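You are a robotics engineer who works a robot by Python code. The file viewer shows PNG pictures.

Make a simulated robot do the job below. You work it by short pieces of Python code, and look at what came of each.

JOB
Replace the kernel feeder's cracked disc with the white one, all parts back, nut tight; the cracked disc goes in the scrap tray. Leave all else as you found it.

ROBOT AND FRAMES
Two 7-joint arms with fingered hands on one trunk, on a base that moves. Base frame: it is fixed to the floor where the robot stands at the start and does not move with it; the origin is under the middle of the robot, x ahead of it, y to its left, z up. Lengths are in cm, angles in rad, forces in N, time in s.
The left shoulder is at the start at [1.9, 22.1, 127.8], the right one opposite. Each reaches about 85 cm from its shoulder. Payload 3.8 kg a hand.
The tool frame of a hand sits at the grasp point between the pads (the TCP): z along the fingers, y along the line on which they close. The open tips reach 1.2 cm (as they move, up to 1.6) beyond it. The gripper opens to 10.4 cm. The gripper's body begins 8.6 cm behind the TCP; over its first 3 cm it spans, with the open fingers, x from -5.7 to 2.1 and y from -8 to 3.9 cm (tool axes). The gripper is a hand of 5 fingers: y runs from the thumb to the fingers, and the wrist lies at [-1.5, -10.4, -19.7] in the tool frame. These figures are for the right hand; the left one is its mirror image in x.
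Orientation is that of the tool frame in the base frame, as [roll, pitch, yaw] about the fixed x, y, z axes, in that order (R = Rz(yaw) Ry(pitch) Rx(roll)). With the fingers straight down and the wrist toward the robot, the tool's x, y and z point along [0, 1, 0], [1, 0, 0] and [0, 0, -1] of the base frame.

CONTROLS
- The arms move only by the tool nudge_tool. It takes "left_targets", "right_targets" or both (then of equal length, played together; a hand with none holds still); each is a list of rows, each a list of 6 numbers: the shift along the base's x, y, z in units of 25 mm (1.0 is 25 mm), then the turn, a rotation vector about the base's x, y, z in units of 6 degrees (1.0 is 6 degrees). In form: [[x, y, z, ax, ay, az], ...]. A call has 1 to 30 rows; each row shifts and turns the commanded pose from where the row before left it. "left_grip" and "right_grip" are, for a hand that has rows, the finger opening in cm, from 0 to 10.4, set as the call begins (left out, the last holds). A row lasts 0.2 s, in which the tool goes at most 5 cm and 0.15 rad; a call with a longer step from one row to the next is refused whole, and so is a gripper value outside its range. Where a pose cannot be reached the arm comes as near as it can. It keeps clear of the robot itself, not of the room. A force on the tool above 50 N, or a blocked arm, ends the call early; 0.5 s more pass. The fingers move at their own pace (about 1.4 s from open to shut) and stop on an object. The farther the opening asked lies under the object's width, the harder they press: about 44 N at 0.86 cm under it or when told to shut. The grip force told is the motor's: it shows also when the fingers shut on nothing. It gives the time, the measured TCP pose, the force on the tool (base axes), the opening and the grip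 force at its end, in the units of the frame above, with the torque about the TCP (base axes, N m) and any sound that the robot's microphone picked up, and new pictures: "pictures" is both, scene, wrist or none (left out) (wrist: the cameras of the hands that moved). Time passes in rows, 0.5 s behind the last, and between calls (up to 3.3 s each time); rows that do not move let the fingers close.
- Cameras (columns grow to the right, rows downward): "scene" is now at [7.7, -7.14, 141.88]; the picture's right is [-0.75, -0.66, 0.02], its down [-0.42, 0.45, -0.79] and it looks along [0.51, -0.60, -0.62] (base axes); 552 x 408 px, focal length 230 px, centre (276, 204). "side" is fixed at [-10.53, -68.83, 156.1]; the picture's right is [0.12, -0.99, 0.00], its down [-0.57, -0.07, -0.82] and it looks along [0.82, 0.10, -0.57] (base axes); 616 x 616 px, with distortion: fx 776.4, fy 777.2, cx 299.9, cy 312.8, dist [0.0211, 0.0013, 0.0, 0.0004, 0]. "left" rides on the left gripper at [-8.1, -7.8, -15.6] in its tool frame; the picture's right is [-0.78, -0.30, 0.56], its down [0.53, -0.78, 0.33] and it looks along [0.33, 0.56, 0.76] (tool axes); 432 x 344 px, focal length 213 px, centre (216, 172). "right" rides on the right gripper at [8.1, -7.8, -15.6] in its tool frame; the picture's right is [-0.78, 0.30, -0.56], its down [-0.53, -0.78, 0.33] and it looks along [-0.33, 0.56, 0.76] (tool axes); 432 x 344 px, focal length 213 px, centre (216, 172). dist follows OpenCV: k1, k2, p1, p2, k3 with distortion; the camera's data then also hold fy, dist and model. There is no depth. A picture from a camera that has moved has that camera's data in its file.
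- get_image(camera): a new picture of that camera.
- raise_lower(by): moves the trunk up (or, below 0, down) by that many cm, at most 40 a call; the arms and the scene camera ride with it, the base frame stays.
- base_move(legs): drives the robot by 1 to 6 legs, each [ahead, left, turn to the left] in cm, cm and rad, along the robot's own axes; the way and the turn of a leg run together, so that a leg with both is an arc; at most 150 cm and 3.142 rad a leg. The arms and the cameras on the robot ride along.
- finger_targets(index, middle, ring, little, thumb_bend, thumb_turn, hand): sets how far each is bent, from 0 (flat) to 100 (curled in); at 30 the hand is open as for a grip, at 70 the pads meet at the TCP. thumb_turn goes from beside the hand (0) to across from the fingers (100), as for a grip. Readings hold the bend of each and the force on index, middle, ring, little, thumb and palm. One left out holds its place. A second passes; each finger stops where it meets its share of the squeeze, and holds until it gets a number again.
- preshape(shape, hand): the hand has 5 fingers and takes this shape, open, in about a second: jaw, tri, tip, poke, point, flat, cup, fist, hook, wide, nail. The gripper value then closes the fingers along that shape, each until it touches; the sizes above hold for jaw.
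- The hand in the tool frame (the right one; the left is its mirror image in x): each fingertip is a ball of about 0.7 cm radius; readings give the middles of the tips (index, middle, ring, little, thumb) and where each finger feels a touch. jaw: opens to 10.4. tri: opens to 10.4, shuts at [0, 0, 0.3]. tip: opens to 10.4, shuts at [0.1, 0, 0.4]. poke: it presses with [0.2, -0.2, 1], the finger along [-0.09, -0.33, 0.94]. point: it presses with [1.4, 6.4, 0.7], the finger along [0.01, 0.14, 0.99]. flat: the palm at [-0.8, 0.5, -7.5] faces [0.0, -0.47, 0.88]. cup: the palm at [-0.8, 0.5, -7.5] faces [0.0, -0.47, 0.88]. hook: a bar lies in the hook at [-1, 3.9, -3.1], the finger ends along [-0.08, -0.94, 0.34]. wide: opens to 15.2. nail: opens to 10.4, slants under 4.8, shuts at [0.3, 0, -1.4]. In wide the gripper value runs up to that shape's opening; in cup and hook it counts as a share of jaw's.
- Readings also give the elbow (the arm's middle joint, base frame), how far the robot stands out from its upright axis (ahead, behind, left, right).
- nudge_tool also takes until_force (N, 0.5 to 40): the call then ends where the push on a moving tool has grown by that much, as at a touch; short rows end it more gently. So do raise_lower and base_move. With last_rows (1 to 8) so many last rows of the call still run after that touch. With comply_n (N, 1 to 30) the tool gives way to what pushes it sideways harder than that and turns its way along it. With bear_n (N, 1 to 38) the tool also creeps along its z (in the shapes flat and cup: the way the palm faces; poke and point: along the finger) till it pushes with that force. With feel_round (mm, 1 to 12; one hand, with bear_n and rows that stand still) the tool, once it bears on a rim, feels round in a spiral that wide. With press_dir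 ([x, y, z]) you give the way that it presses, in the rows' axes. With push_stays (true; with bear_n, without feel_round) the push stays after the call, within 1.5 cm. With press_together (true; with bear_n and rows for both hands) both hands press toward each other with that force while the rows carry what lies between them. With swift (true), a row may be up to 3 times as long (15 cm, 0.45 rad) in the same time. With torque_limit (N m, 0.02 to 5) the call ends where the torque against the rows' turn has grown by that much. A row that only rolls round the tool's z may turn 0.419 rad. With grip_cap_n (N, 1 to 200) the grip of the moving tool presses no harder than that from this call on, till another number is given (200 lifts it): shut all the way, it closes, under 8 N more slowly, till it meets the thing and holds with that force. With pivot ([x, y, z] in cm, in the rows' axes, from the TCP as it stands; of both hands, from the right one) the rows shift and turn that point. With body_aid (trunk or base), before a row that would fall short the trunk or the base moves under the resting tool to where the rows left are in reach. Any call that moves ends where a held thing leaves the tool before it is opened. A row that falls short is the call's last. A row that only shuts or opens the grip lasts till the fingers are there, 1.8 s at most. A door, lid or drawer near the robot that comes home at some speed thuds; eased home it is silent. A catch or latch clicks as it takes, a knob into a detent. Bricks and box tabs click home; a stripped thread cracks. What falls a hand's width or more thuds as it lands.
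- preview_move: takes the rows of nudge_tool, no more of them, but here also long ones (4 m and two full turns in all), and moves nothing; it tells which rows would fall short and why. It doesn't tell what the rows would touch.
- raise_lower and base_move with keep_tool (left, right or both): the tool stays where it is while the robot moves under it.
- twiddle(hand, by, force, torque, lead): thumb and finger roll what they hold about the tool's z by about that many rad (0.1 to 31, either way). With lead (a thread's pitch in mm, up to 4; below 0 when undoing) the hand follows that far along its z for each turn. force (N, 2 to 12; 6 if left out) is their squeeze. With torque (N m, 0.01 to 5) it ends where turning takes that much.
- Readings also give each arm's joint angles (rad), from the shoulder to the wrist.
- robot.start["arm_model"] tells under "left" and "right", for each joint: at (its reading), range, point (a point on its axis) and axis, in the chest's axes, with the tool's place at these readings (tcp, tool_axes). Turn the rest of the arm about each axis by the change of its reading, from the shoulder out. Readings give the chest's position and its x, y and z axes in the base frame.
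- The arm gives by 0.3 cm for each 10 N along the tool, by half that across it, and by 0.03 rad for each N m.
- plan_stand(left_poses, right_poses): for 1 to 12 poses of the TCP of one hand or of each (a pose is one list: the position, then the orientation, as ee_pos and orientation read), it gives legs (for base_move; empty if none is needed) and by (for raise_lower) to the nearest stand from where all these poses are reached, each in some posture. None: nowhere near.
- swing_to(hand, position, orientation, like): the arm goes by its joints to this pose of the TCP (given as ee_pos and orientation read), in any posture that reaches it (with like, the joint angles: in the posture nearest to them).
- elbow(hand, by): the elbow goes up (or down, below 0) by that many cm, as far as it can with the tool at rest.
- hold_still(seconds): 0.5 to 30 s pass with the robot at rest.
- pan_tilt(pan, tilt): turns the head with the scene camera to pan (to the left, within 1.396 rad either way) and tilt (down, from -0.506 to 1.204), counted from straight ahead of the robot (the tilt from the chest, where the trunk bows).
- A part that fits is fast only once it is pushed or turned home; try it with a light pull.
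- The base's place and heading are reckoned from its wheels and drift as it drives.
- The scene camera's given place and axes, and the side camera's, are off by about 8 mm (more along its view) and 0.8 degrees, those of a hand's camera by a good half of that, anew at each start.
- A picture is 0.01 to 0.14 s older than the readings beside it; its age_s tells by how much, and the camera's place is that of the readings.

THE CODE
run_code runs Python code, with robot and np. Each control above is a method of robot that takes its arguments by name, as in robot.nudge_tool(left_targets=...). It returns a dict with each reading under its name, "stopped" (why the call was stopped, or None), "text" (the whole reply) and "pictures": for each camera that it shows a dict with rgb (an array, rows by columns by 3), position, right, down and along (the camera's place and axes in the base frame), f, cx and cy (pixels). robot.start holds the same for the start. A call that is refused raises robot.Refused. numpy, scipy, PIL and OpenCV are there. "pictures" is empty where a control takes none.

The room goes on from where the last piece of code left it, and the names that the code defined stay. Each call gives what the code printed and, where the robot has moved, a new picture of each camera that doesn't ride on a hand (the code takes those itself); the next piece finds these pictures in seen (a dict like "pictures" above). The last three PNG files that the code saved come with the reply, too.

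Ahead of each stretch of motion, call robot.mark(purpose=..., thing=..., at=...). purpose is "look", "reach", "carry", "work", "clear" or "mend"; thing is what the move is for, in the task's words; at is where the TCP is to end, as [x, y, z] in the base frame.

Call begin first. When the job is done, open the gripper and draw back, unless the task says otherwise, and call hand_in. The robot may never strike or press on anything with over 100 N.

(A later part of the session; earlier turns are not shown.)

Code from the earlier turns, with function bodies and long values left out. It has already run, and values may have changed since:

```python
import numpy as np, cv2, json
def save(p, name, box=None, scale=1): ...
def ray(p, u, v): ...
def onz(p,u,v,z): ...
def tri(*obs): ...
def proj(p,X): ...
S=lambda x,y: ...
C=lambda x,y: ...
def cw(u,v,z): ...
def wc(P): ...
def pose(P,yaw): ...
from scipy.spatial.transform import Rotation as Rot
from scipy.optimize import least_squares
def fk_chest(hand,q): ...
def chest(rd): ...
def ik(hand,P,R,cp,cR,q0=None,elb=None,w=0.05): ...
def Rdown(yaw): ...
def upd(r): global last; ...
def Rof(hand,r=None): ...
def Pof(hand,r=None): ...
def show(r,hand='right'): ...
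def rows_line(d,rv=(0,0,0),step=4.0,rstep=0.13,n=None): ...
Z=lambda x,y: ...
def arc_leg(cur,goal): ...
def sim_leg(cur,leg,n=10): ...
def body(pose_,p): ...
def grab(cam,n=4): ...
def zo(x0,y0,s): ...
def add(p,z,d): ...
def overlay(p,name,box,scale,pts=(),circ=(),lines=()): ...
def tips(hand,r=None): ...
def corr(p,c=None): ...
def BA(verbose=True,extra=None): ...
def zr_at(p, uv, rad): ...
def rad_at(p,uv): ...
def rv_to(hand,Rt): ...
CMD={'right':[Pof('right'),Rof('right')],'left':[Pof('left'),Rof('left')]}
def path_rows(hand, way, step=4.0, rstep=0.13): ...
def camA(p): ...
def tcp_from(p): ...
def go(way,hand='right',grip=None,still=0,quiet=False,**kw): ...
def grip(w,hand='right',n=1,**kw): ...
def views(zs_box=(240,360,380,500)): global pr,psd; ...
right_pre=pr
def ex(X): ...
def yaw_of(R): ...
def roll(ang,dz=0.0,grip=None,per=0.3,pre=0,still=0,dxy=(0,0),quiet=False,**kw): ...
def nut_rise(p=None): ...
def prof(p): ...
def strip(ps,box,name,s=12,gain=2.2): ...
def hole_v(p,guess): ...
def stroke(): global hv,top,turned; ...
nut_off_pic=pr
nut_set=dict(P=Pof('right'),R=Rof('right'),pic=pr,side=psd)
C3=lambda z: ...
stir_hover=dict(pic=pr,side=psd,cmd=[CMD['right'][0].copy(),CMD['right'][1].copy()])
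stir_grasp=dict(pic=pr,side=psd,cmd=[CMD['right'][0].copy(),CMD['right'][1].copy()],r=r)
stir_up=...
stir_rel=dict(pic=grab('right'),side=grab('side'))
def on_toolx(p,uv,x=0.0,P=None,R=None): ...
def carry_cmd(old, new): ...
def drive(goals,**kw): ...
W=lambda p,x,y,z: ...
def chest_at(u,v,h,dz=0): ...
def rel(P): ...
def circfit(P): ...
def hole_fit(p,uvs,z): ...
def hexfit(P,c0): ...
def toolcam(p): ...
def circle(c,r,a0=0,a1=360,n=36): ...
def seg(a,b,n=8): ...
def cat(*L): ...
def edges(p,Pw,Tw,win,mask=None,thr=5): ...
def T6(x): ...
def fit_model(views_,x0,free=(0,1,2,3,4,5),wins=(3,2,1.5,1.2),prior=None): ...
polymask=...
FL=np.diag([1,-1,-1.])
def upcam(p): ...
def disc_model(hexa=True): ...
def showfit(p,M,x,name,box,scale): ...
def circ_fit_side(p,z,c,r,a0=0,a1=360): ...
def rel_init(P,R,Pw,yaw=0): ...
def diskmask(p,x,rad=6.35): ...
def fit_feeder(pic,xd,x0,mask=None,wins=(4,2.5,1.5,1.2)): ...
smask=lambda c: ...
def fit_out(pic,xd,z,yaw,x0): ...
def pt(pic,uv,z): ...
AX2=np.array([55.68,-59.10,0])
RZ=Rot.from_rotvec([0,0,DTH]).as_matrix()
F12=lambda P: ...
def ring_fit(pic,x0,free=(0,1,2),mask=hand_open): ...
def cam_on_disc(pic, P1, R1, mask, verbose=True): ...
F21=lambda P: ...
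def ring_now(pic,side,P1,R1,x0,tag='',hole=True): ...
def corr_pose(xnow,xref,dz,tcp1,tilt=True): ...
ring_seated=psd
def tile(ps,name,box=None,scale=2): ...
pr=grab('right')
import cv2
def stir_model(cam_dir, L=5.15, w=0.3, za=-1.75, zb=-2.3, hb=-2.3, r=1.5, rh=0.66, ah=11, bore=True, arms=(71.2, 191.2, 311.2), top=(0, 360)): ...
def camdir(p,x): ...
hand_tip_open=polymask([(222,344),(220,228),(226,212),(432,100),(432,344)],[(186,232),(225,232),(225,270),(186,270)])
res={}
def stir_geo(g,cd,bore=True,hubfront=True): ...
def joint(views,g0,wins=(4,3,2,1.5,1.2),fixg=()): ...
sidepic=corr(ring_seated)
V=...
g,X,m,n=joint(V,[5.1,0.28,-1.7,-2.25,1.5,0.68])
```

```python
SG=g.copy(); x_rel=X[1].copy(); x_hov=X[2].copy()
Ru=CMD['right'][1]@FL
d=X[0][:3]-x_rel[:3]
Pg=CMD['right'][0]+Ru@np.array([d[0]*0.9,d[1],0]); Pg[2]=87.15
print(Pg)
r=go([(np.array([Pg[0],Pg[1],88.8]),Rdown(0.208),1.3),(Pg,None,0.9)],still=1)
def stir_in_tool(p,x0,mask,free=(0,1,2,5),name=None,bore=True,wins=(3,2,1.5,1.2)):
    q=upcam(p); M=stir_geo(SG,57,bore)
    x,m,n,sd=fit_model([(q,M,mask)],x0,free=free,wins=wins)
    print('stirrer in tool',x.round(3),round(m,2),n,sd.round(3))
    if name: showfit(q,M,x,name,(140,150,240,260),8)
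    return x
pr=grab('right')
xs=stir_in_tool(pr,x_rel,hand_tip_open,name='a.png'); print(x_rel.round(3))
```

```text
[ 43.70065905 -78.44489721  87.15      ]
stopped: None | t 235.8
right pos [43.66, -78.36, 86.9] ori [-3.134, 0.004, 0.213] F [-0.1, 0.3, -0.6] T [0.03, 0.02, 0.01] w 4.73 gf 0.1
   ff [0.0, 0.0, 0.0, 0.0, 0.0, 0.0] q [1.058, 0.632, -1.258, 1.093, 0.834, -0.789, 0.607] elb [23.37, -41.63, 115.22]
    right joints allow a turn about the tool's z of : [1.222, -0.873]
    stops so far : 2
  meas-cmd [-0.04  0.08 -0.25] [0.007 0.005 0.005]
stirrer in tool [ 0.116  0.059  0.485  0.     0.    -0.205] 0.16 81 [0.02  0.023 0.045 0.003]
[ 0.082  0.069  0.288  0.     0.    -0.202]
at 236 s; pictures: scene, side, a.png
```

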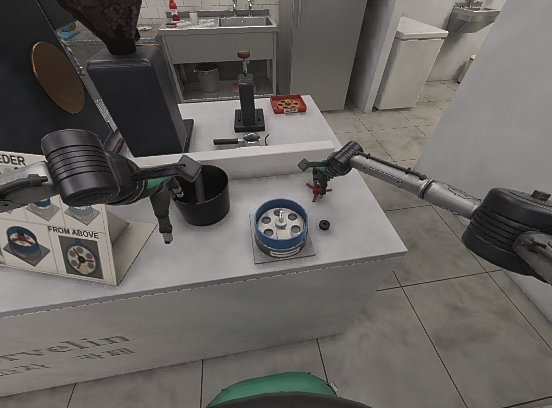

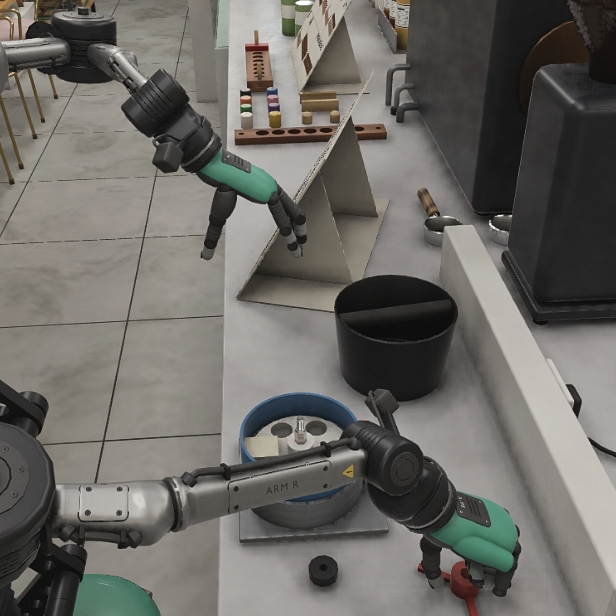

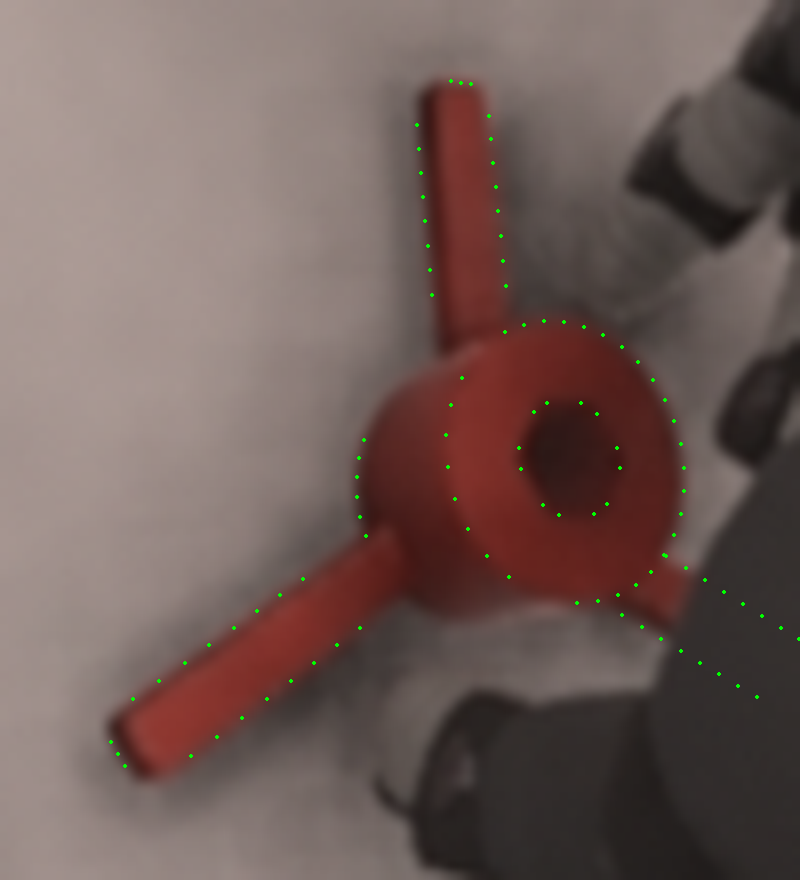

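```python
r=grip(0,grip_cap_n=18)
pr=grab('right')
hand_tip_shut=polymask([(222,344),(220,226),(226,212),(432,100),(432,344)],[(190,219),(207,219),(225,230),(225,270),(186,270)],[(204,189),(220,198),(240,180),(220,165)])
xs1=stir_in_tool(pr,xs,hand_tip_shut,name='a.png')
assert r['right_grip_width']>2.4
PH=np.array([AX2[0]+0.0,AX2[1]+0.05,99.4])
robot.mark(purpose="carry",thing="red stirrer onto the shaft",at=[float(PH[0]),float(PH[1]),94.6])
P0=CMD['right'][0].copy()
r=go([(P0+[0,0,2.0],None,1.2),(P0+[1.5,2.5,9.5],None,3.0),(np.array([50.5,-67.5,100.6]),Rdown(0.214),3.0),(PH+[-0.8,-1.2,0.8],None,2.5),(PH,None,1.0)],still=2)
pr=grab('right'); psd=grab('side')
xs2=stir_in_tool(pr,xs1,hand_tip_shut,free=(0,1,2,3,4,5),name='b.png')
xsu=stir_in_tool(stir_up['pic'],xs1,hand_tip_shut,free=(0,1,2,3,4,5))
tile([psd,stir_up['side']],'c.png',(230,320,390,500),4.5)
```

```text
stopped: None | t 237.6
right pos [43.66, -78.37, 86.93] ori [-3.135, 0.006, 0.213] F [1.1, -0.6, 0.5] T [0.02, 0.01, 0.01] w 2.62 gf 18.7
   ff [16.3, 0.0, 0.0, 0.0, 16.4, 0.0] q [1.058, 0.632, -1.258, 1.093, 0.833, -0.789, 0.609] elb [23.32, -41.53, 115.09]
    left_mean force : [0.03, 0.07, 0.03]
    right_mean force : [-0.19, -0.16, 0.21]
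    right_touch : [[-0.07, 1.53, 0.4], None, None, None, [-0.04, -1.43, 0.33]]
    right joints allow a turn about the tool's z of : [1.222, -0.873]
    stops so far : 2
  tips [[-0.09, 2.03, 0.34], [-0.86, -0.4, -5.23], [-2.41, -0.67, -6.03], [-3.6, -0.77, -6.6], [0.09, -1.95, 0.29]]
stirrer in tool [ 0.096  0.001  0.449  0.     0.    -0.205] 0.16 68 [0.02  0.023 0.045 0.003]
stopped: None | t 241.1
right pos [55.65, -59.21, 99.18] ori [-3.131, 0.003, 0.218] F [-0.1, 0.5, -0.7] T [0.03, 0.04, 0.01] w 2.56 gf 18.1
   ff [16.3, 0.1, 0.0, 0.1, 16.4, 0.1] q [1.114, 0.756, -1.283, 2.014, 0.635, -1.422, 1.196] elb [20.15, -41.21, 117.17]
    left_mean force : [-0.18, -0.32, 0.36]
    right_mean force : [0.21, 0.03, -0.05]
    right_touch : [[-0.05, 1.6, 0.47], None, None, None, [0.03, -1.56, 0.31]]
    right joints allow a turn about the tool's z of : [1.92, -3.84]
    stops so far : 2
  meas-cmd [-0.03 -0.16 -0.22] [0.01  0.005 0.004]
stirrer in tool [ 0.115  0.034  0.516  0.007  0.004 -0.202] 0.17 67 [0.029 0.026 0.06  0.009 0.013 0.005]
stirrer in tool [ 0.137  0.041  0.329  0.016  0.009 -0.219] 0.29 68 [0.043 0.036 0.082 0.01  0.017 0.005]
at 241 s; pictures: scene, side, a.png, b.png, c.png
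```

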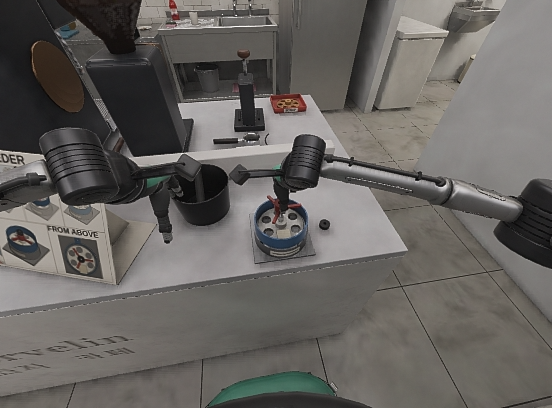

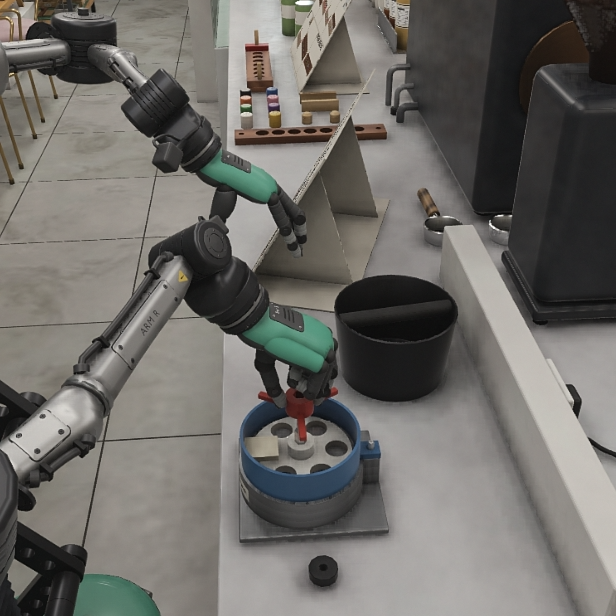

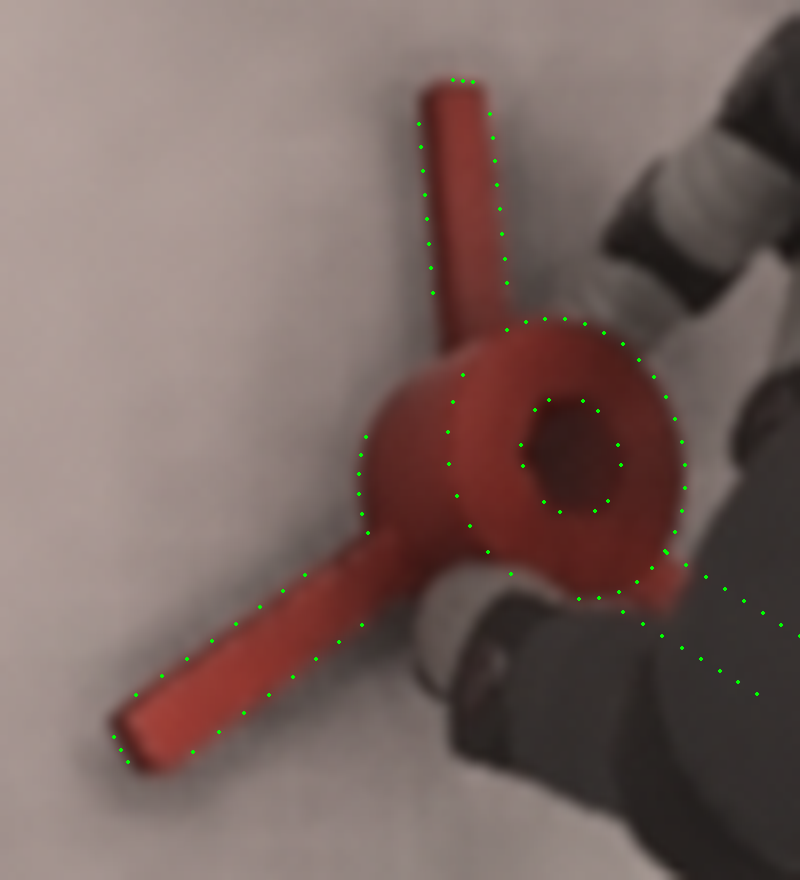

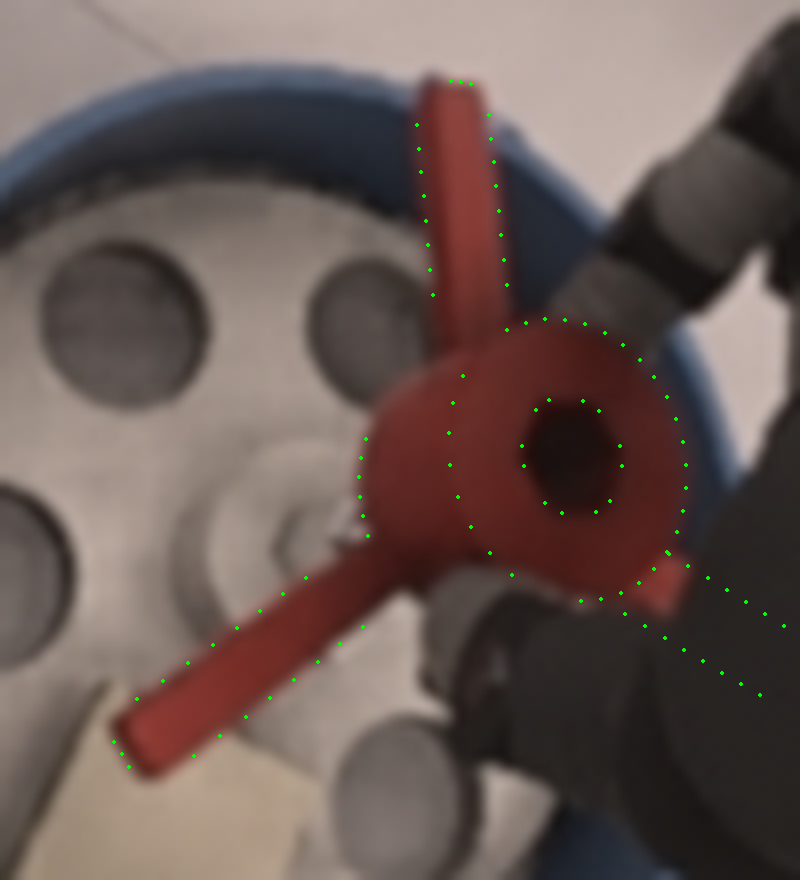

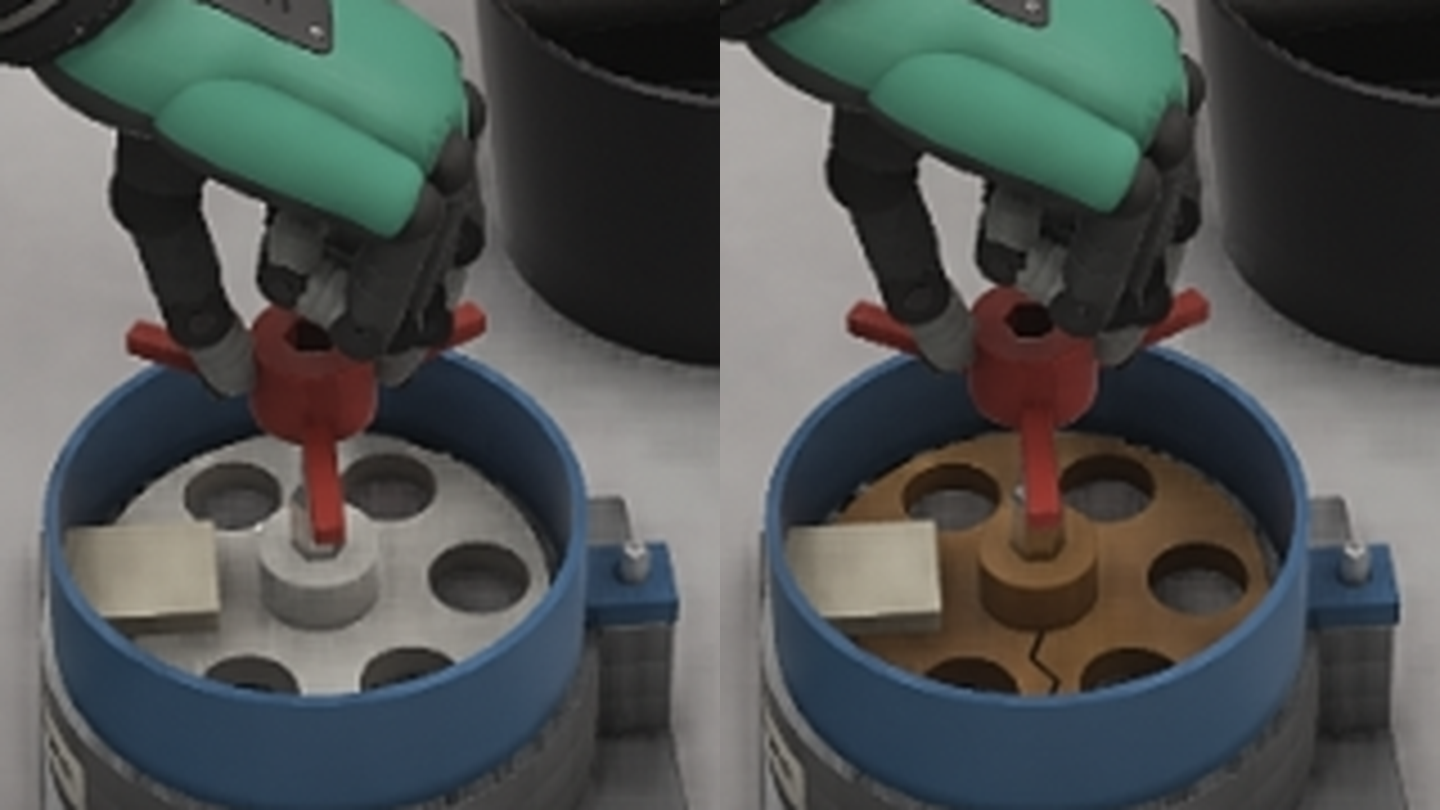

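```python
def redmask(p,grow=2):
    a=np.asarray(p['rgb']).astype(float); m=((a[...,0]>1.7*a[...,1])&(a[...,0]>50)).astype(np.uint8)
    return cv2.dilate(m,np.ones((2*grow+1,2*grow+1),np.uint8))>0
def darkmask(p,grow=2,th=62):
    a=np.asarray(p['rgb']).astype(float); m=((a.max(2)<th)&(np.abs(a[...,0]-a[...,2])<12)).astype(np.uint8)
    m=cv2.morphologyEx(m,cv2.MORPH_OPEN,np.ones((3,3),np.uint8))
    return cv2.dilate(m,np.ones((2*grow+1,2*grow+1),np.uint8))>0
def immask(m,inv=False):
    def f(uv):
        u=np.clip(uv[:,0].astype(int),0,m.shape[1]-1); v=np.clip(uv[:,1].astype(int),0,m.shape[0]-1)
        return ~m[v,u] if inv else m[v,u]
    return f
def orm(*ms): return lambda uv: np.any([m(uv) for m in ms],0)
def stir_now(pic,side,P1,R1,x0,hm,tag='',bore=True,names=None):
    brush=polymask([(140,235),(170,232),(196,245),(190,300),(130,300)])
    c,tcp=cam_on_disc(pic,P1,R1,orm(hm,immask(redmask(pic)),brush))
    sp=corr(side); Ms=stir_geo(SG,-172,False); Mw=stir_geo(SG,camdir(c,x0),bore)
    uv=proj(sp,x0[:3])[0]
    ms=polymask([(uv[0]-30,uv[1]-40),(uv[0]-11,uv[1]-40),(uv[0]-11,uv[1]+13),(uv[0]-30,uv[1]+8)],[(uv[0]-11,uv[1]-40),(uv[0]+30,uv[1]-40),(uv[0]+30,uv[1]+12),(uv[0]+9,uv[1]+13),(uv[0]+4,uv[1]+3),(uv[0]-11,uv[1]-2)])
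    x,m,n,sd=fit_model([(sp,Ms,ms),(c,Mw,hm)],x0,wins=(3,2,1.4,1.0))
    print(tag,'stirrer',np.round(x,3).tolist(),round(m,2),n,sd.round(3),'tcp',tcp.round(2))
    if names:
        showfit(sp,Ms,x,names[0],(250,370,350,470),9); showfit(c,Mw,x,names[1],(130,150,240,270),7)
    return x,tcp
xh,_=stir_now(stir_hover['pic'],stir_hover['side'],stir_hover['pic']['P'],stir_hover['pic']['R'],np.array([55.55,-60.3,95.0,0,0,0]),hand_tip_open,'seated',bore=False)
xg,_=stir_now(stir_grasp['pic'],stir_grasp['side'],stir_grasp['pic']['P'],stir_grasp['pic']['R'],np.array([55.55,-60.3,95.0,0,0,0]),hand_tip_shut,'grasp',bore=False)
xu,_=stir_now(stir_up['pic'],stir_up['side'],stir_up['pic']['P'],stir_up['pic']['R'],np.array([55.6,-60.3,100.35,0,0,0]),hand_tip_shut,'up')
xn,tcpn=stir_now(pr,psd,F21(Pof('right')),RZ.T@Rof('right'),np.array([55.6,-60.4,99.7,0,0,0]),hand_tip_shut,'now',names=('a.png','b.png'))
```

```text
  disc in tool [ 2.72e-01  4.10e-02 -7.59e+00 -2.00e-03 -1.00e-03 -5.26e-01] init [ 2.39e-01  7.30e-02 -7.59e+00 -2.00e-03 -1.00e-03 -5.25e-01] 0.21 47
seated stirrer [55.527, -60.319, 94.898, -0.001, -0.008, 0.014] 0.14 111 [0.01  0.012 0.014 0.005 0.006 0.002] tcp [ 55.32 -60.41  98.66]
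  disc in tool [ 9.20e-02 -9.90e-02 -3.62e+00 -2.00e-03 -1.00e-03 -5.18e-01] init [ 1.88e-01  4.80e-02 -3.62e+00 -2.00e-03 -1.00e-03 -5.27e-01] 0.27 44
grasp stirrer [55.485, -60.297, 94.867, 0.007, -0.025, 0.009] 0.22 81 [0.018 0.019 0.023 0.005 0.01  0.003] tcp [ 55.46 -60.23  94.69]
  disc in tool [ 6.60e-02 -8.10e-02 -9.01e+00 -4.00e-03 -3.00e-03 -5.19e-01] init [ 5.10e-02 -1.70e-02 -9.01e+00 -4.00e-03 -3.00e-03 -5.27e-01] 0.25 49
up stirrer [55.576, -60.276, 100.211, 0.004, 0.003, -0.015] 0.27 112 [0.012 0.013 0.015 0.004 0.005 0.003] tcp [ 55.52 -60.26 100.08]
  disc in tool [ 1.200e-02 -1.280e-01 -8.111e+00 -1.100e-02 -3.000e-03 -5.320e-01] init [ 1.270e-01  5.600e-02 -8.111e+00 -1.100e-02 -3.000e-03 -5.260e-01] 0.15 51
now stirrer [55.645, -60.254, 99.586, 0.005, 0.005, 0.013] 0.15 110 [0.01  0.012 0.014 0.004 0.005 0.002] tcp [ 55.57 -60.26  99.18]
at 241 s; pictures: a.png, b.png
```

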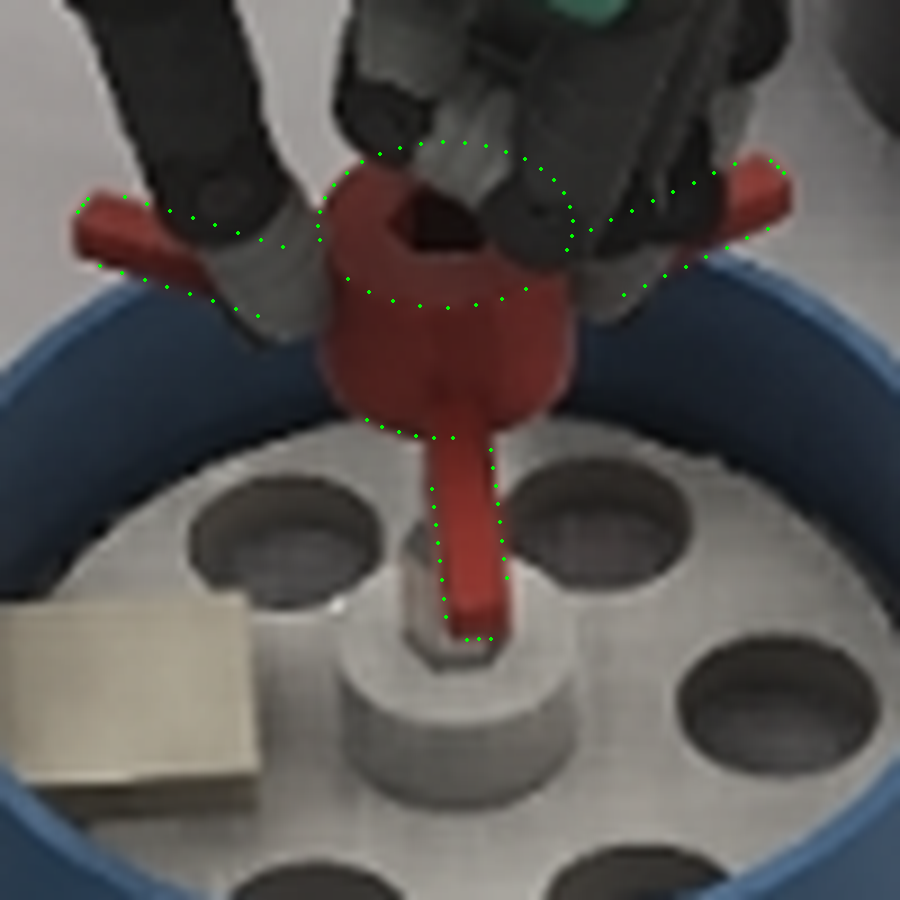

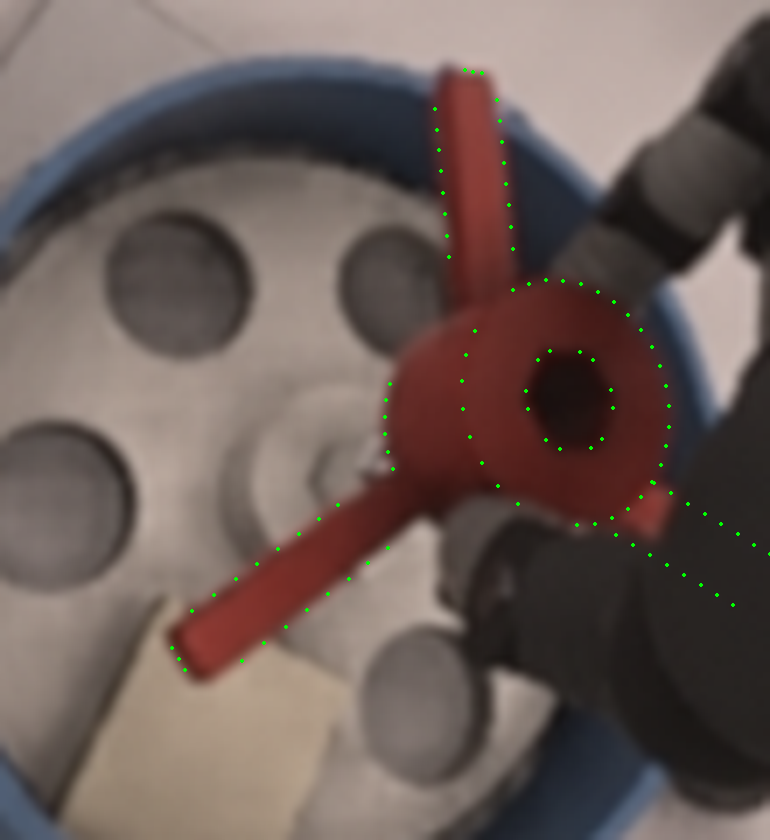

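```python
xsref=np.array([55.535,-60.31,94.89,0,0,0.010])
Pt,Rt=corr_pose(xn,xsref,2.3,tcpn,tilt=False)
P0=CMD['right'][0].copy(); print(Pt-P0)
r=go([(np.array([Pt[0],Pt[1],P0[2]-0.5]),Rt,0.5),(Pt,Rt,0.5)],still=2,until_force=4)
pr=grab('right'); psd=grab('side')
x0=xsref.copy(); x0[2]+=2.3
xn,tcpn=stir_now(pr,psd,F21(Pof('right')),RZ.T@Rof('right'),x0,hand_tip_shut,'now',bore=False,names=('a.png','b.png'))
```

```text
[-0.10933125 -0.0576357  -2.3956179 ]
stopped: None | t 242.9
right pos [55.54, -59.02, 96.78] ori [-3.131, 0.003, 0.22] F [-0.1, 0.2, -0.5] T [0.0, 0.03, 0.0] w 2.56 gf 18.7
   ff [16.3, 0.0, 0.0, 0.0, 16.3, 0.1] q [1.073, 0.754, -1.306, 1.993, 0.588, -1.381, 1.206] elb [20.19, -40.76, 115.88]
    left_mean force : [0.17, -0.05, 0.12]
    right_mean force : [-0.04, 0.01, -0.25]
    right_touch : [[0.03, 1.56, 0.38], None, None, None, [0.0, -1.56, 0.26]]
    right joints allow a turn about the tool's z of : [1.92, -3.84]
    stops so far : 2
  meas-cmd [-0.03  0.09 -0.22] [0.01  0.005 0.009]
  disc in tool [ 8.000e-02 -1.090e-01 -5.708e+00 -1.100e-02 -3.000e-03 -5.340e-01] init [ 1.860e-01 -1.280e-01 -5.708e+00 -1.100e-02 -3.000e-03 -5.280e-01] 0.16 47
now stirrer [55.593, -60.259, 97.237, 0.005, 0.012, 0.014] 0.16 96 [0.011 0.015 0.015 0.005 0.006 0.002] tcp [ 55.5  -60.27  96.78]
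at 243 s; pictures: scene, side, a.png, b.png
```

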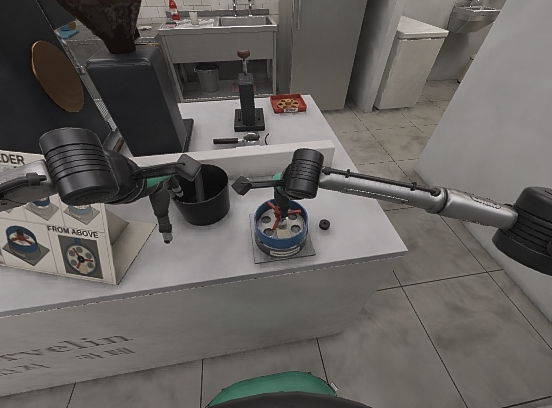

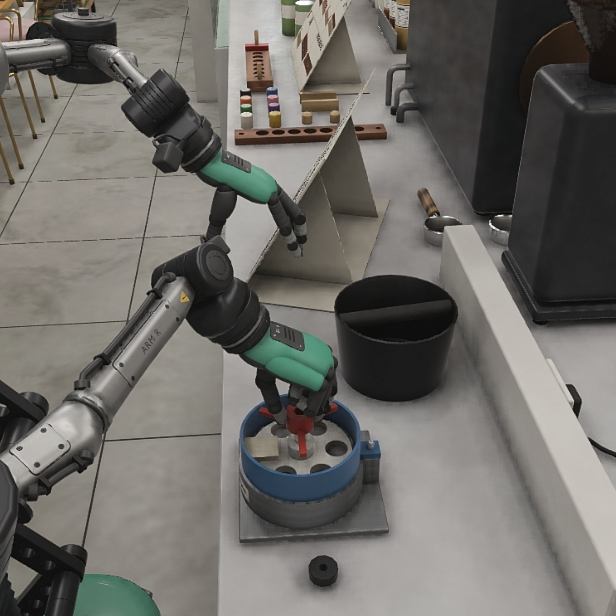

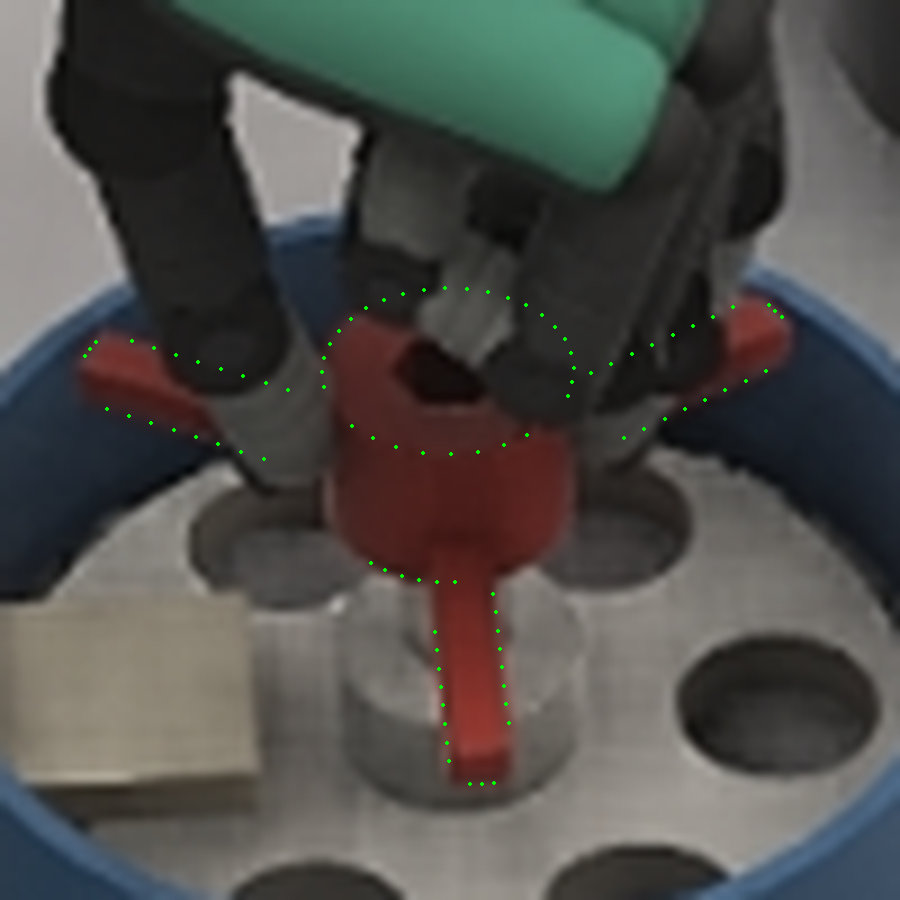

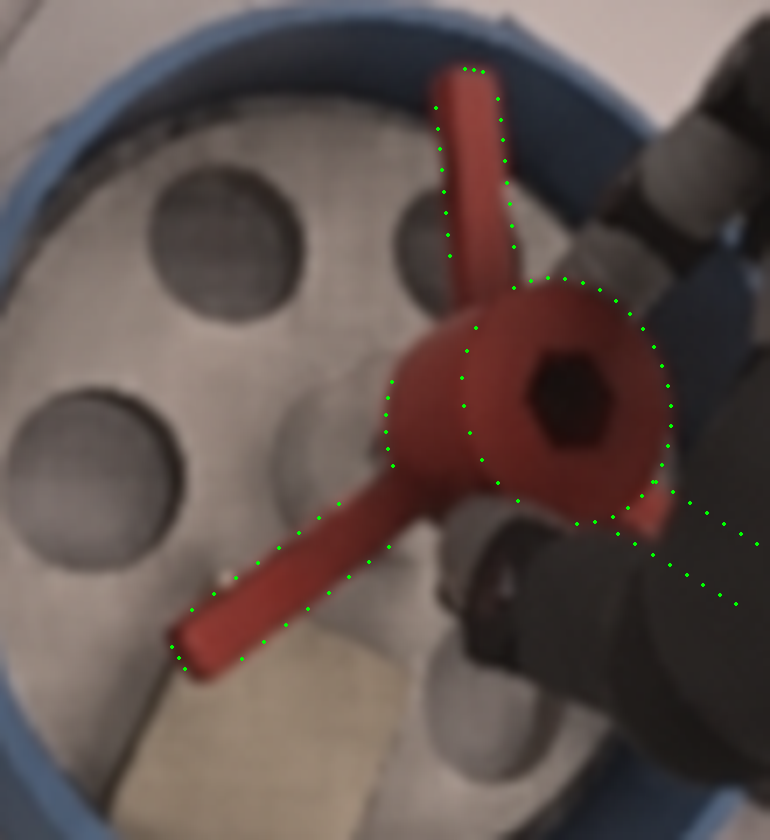

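```python
P0=CMD['right'][0].copy()
Pt=P0+np.array([-0.04,-0.05,0]); 
r=go([(Pt+[0,0,-0.25],None,0.25),(Pt+[0,0,-2.75],None,0.25)],until_force=7)
pr=grab('right'); psd=grab('side')
x0=xn.copy(); x0[2]=Pof('right')[2]+0.46
xn,tcpn=stir_now(pr,psd,F21(Pof('right')),RZ.T@Rof('right'),x0,hand_tip_shut,'now',bore=False,names=('a.png','b.png'))
tile([psd,stir_grasp['side']],'c.png',(230,320,390,500),4.5)
```

```text
stopped: stopped in row 12 (right hand): the force on the tool changed by as much as was asked; the commanded pose now lies on the row's line, as far along as the tool got | t 246.2
right pos [55.37, -59.22, 94.39] ori [-3.133, 0.003, 0.218] F [0.2, 0.9, 1.2] T [-0.01, -0.02, 0.0] w 2.57 gf 18.4
   ff [17.3, 0.1, 0.1, 0.1, 17.5, 0.0] q [1.047, 0.747, -1.34, 1.958, 0.545, -1.33, 1.223] elb [20.3, -40.17, 115.48]
    right_touch : [[0.06, 1.63, 0.37], None, None, None, [-0.04, -1.51, 0.27]]
    right joints allow a turn about the tool's z of : [1.92, -3.665]
    stops so far : 2
    stopped in row 12 (right hand) : the force on the tool changed by as much as was asked; the commanded pose now lies on the row's line, as far along as the tool got
  (cmd resynced)
  disc in tool [ 1.46e-01  3.40e-02 -3.32e+00 -9.00e-03 -3.00e-03 -5.35e-01] init [ 3.88e-01  6.20e-02 -3.32e+00 -9.00e-03 -3.00e-03 -5.26e-01] 0.11 50
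now stirrer [55.536, -60.335, 94.896, -0.002, -0.006, 0.018] 0.14 90 [0.011 0.014 0.015 0.005 0.006 0.002] tcp [ 55.45 -60.39  94.39]
at 246 s; pictures: scene, side, a.png, b.png, c.png
```

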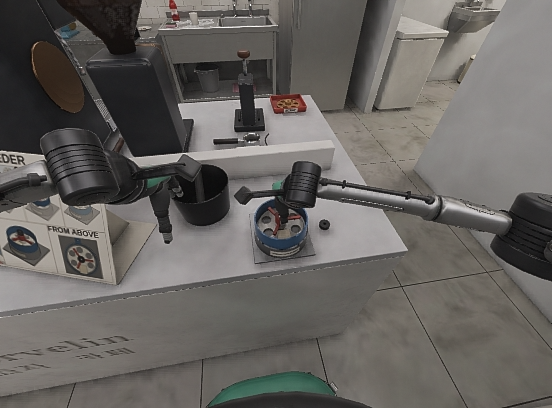

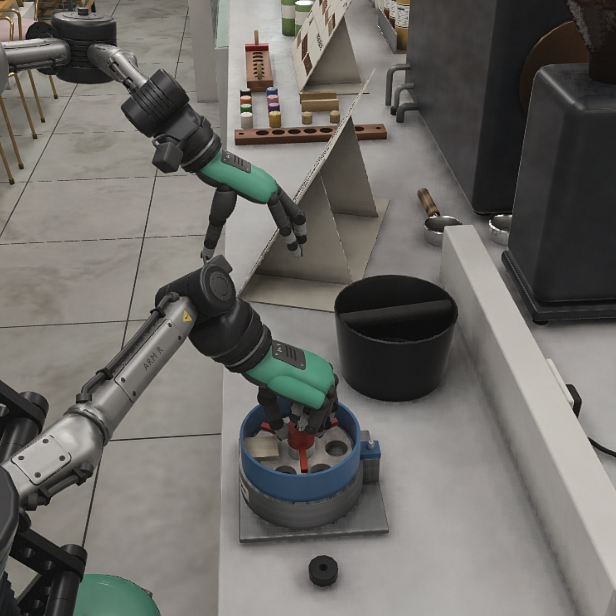

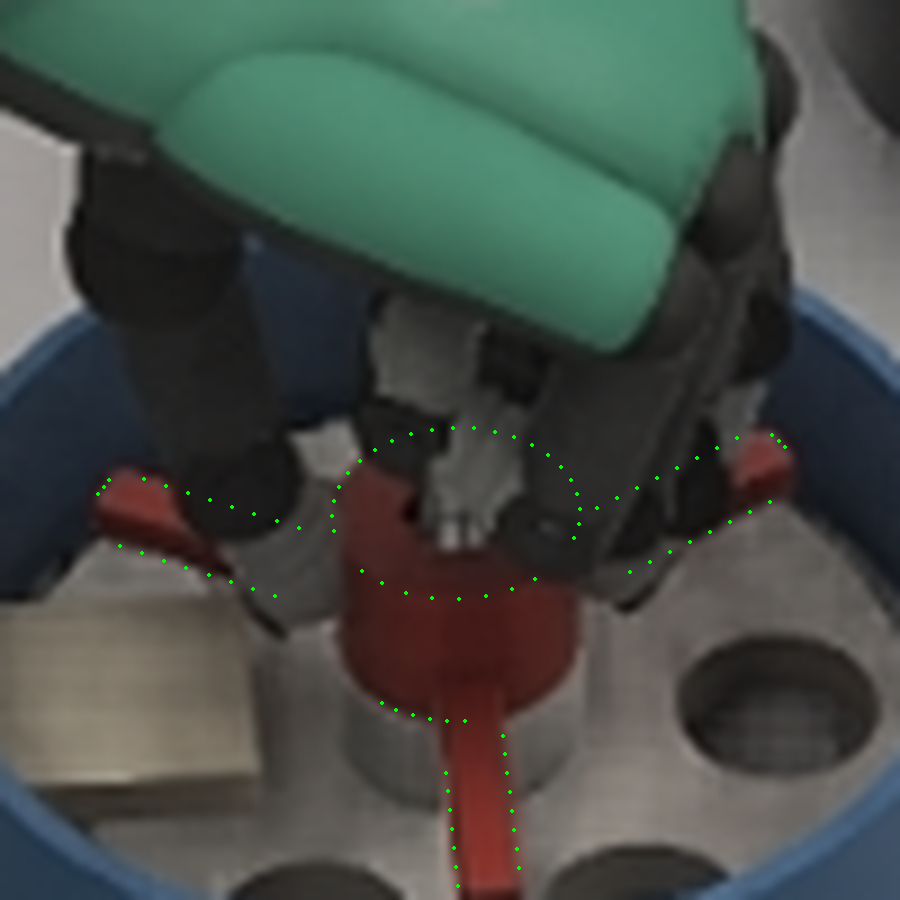

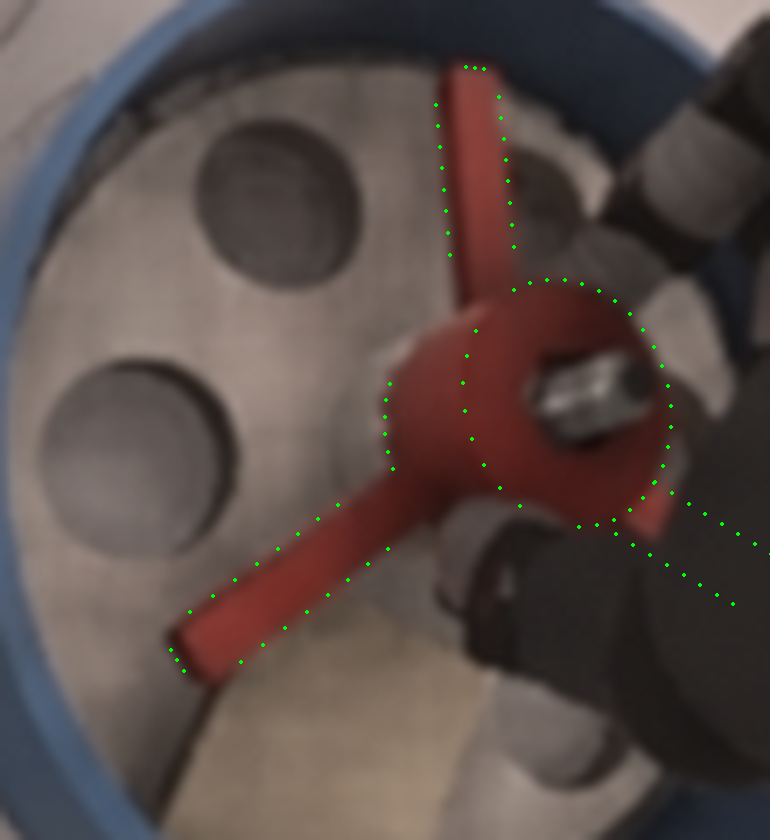

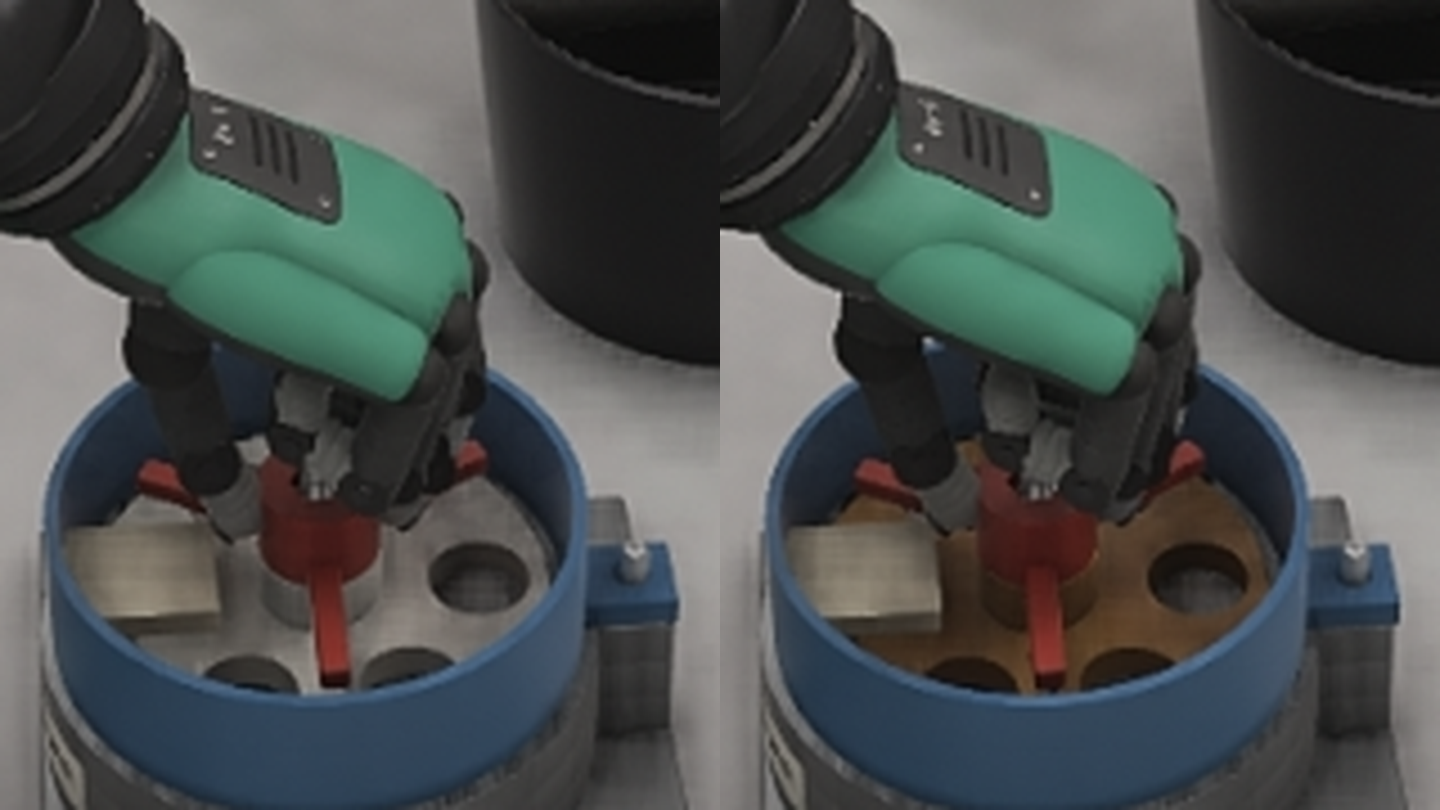

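```python
P0=CMD['right'][0].copy()
robot.mark(purpose="clear",thing="red stirrer",at=[float(P0[0]),float(P0[1]),99.0])
r=grip(4.4)
PN=F12([42.77,-64.44,86.7]); print(PN)
r=go([(P0+[0,0,2.4],Rdown(0.214),1.3),(P0+[-0.6,-0.2,4.6],Rdown(0.214),2.0)])
robot.mark(purpose="reach",thing="black nut",at=[float(v) for v in PN])
r=go([(np.array([48.5,-61.5,99.6]),Rdown(0.38),3.3),(PN+[0.8,0.3,10.0],Rdown(0.514),3.0),(PN+[0,0,5.5],None,2.5),(PN+[0,0,2.6],None,1.5)],still=1)
pr=grab('right'); psd=grab('side')
nut_h=dict(pic=pr,side=psd)
tile([pr,nut_set['pic'],nut_off_pic],'a.png',(150,160,250,260),6)
tile([right_pre],'b.png',(130,130,300,300),5)
print(right_pre['P'],Rot.from_matrix(right_pre['R']).as_euler('xyz'))
```

```text
stopped: None | t 247.8
right pos [55.49, -59.23, 94.32] ori [-3.131, 0.003, 0.218] F [-0.4, -0.3, -0.7] T [0.0, -0.05, 0.01] w 4.45 gf 0.0
   ff [0.0, 0.1, 0.0, 0.0, 0.0, 0.0] q [1.047, 0.747, -1.34, 1.957, 0.545, -1.328, 1.223] elb [20.3, -40.17, 115.48]
    left_mean force : [-0.22, 0.05, 0.14]
    right_mean force : [-0.33, 0.01, 0.75]
    right joints allow a turn about the tool's z of : [1.92, -3.665]
    stops so far : 2
  tips [[-0.05, 2.87, 0.38], [-0.92, -0.4, -4.82], [-2.5, -0.67, -5.61], [-3.61, -0.84, -6.2], [-0.01, -3.1, 0.29]]
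[ 42.97850859 -63.36823335  86.7       ]
stopped: None | t 249.1
right pos [55.04, -59.25, 98.92] ori [3.139, 0.006, 0.212] F [0.2, 0.3, -1.6] T [-0.04, -0.02, 0.0] w 4.42 gf 0.0
   ff [0.0, 0.1, 0.0, 0.0, 0.0, 0.0] q [1.098, 0.773, -1.278, 2.025, 0.616, -1.412, 1.197] elb [19.8, -40.56, 117.2]
    right joints allow a turn about the tool's z of : [1.92, -3.84]
    stops so far : 2
  meas-cmd [ 0.27  0.17 -0.07] [-0.004  0.005 -0.002]
stopped: None | t 251.3
right pos [43.06, -63.32, 89.37] ori [3.139, 0.006, 0.515] F [0.3, 0.5, -0.8] T [-0.02, 0.0, 0.01] w 4.42 gf 0.0
   ff [0.1, 0.0, 0.0, 0.0, 0.1, 0.0] q [0.927, 1.086, -1.297, 1.848, 0.787, -0.784, 0.656] elb [12.17, -34.75, 117.76]
    right joints allow a turn about the tool's z of : [2.618, -3.142]
    stops so far : 2
  meas-cmd [0.08 0.05 0.07] [-0.005  0.004  0.001]
[ 55.75 -60.47  96.45] [ 3.138 -0.006  0.302]
at 251 s; pictures: scene, side, a.png, b.png
```

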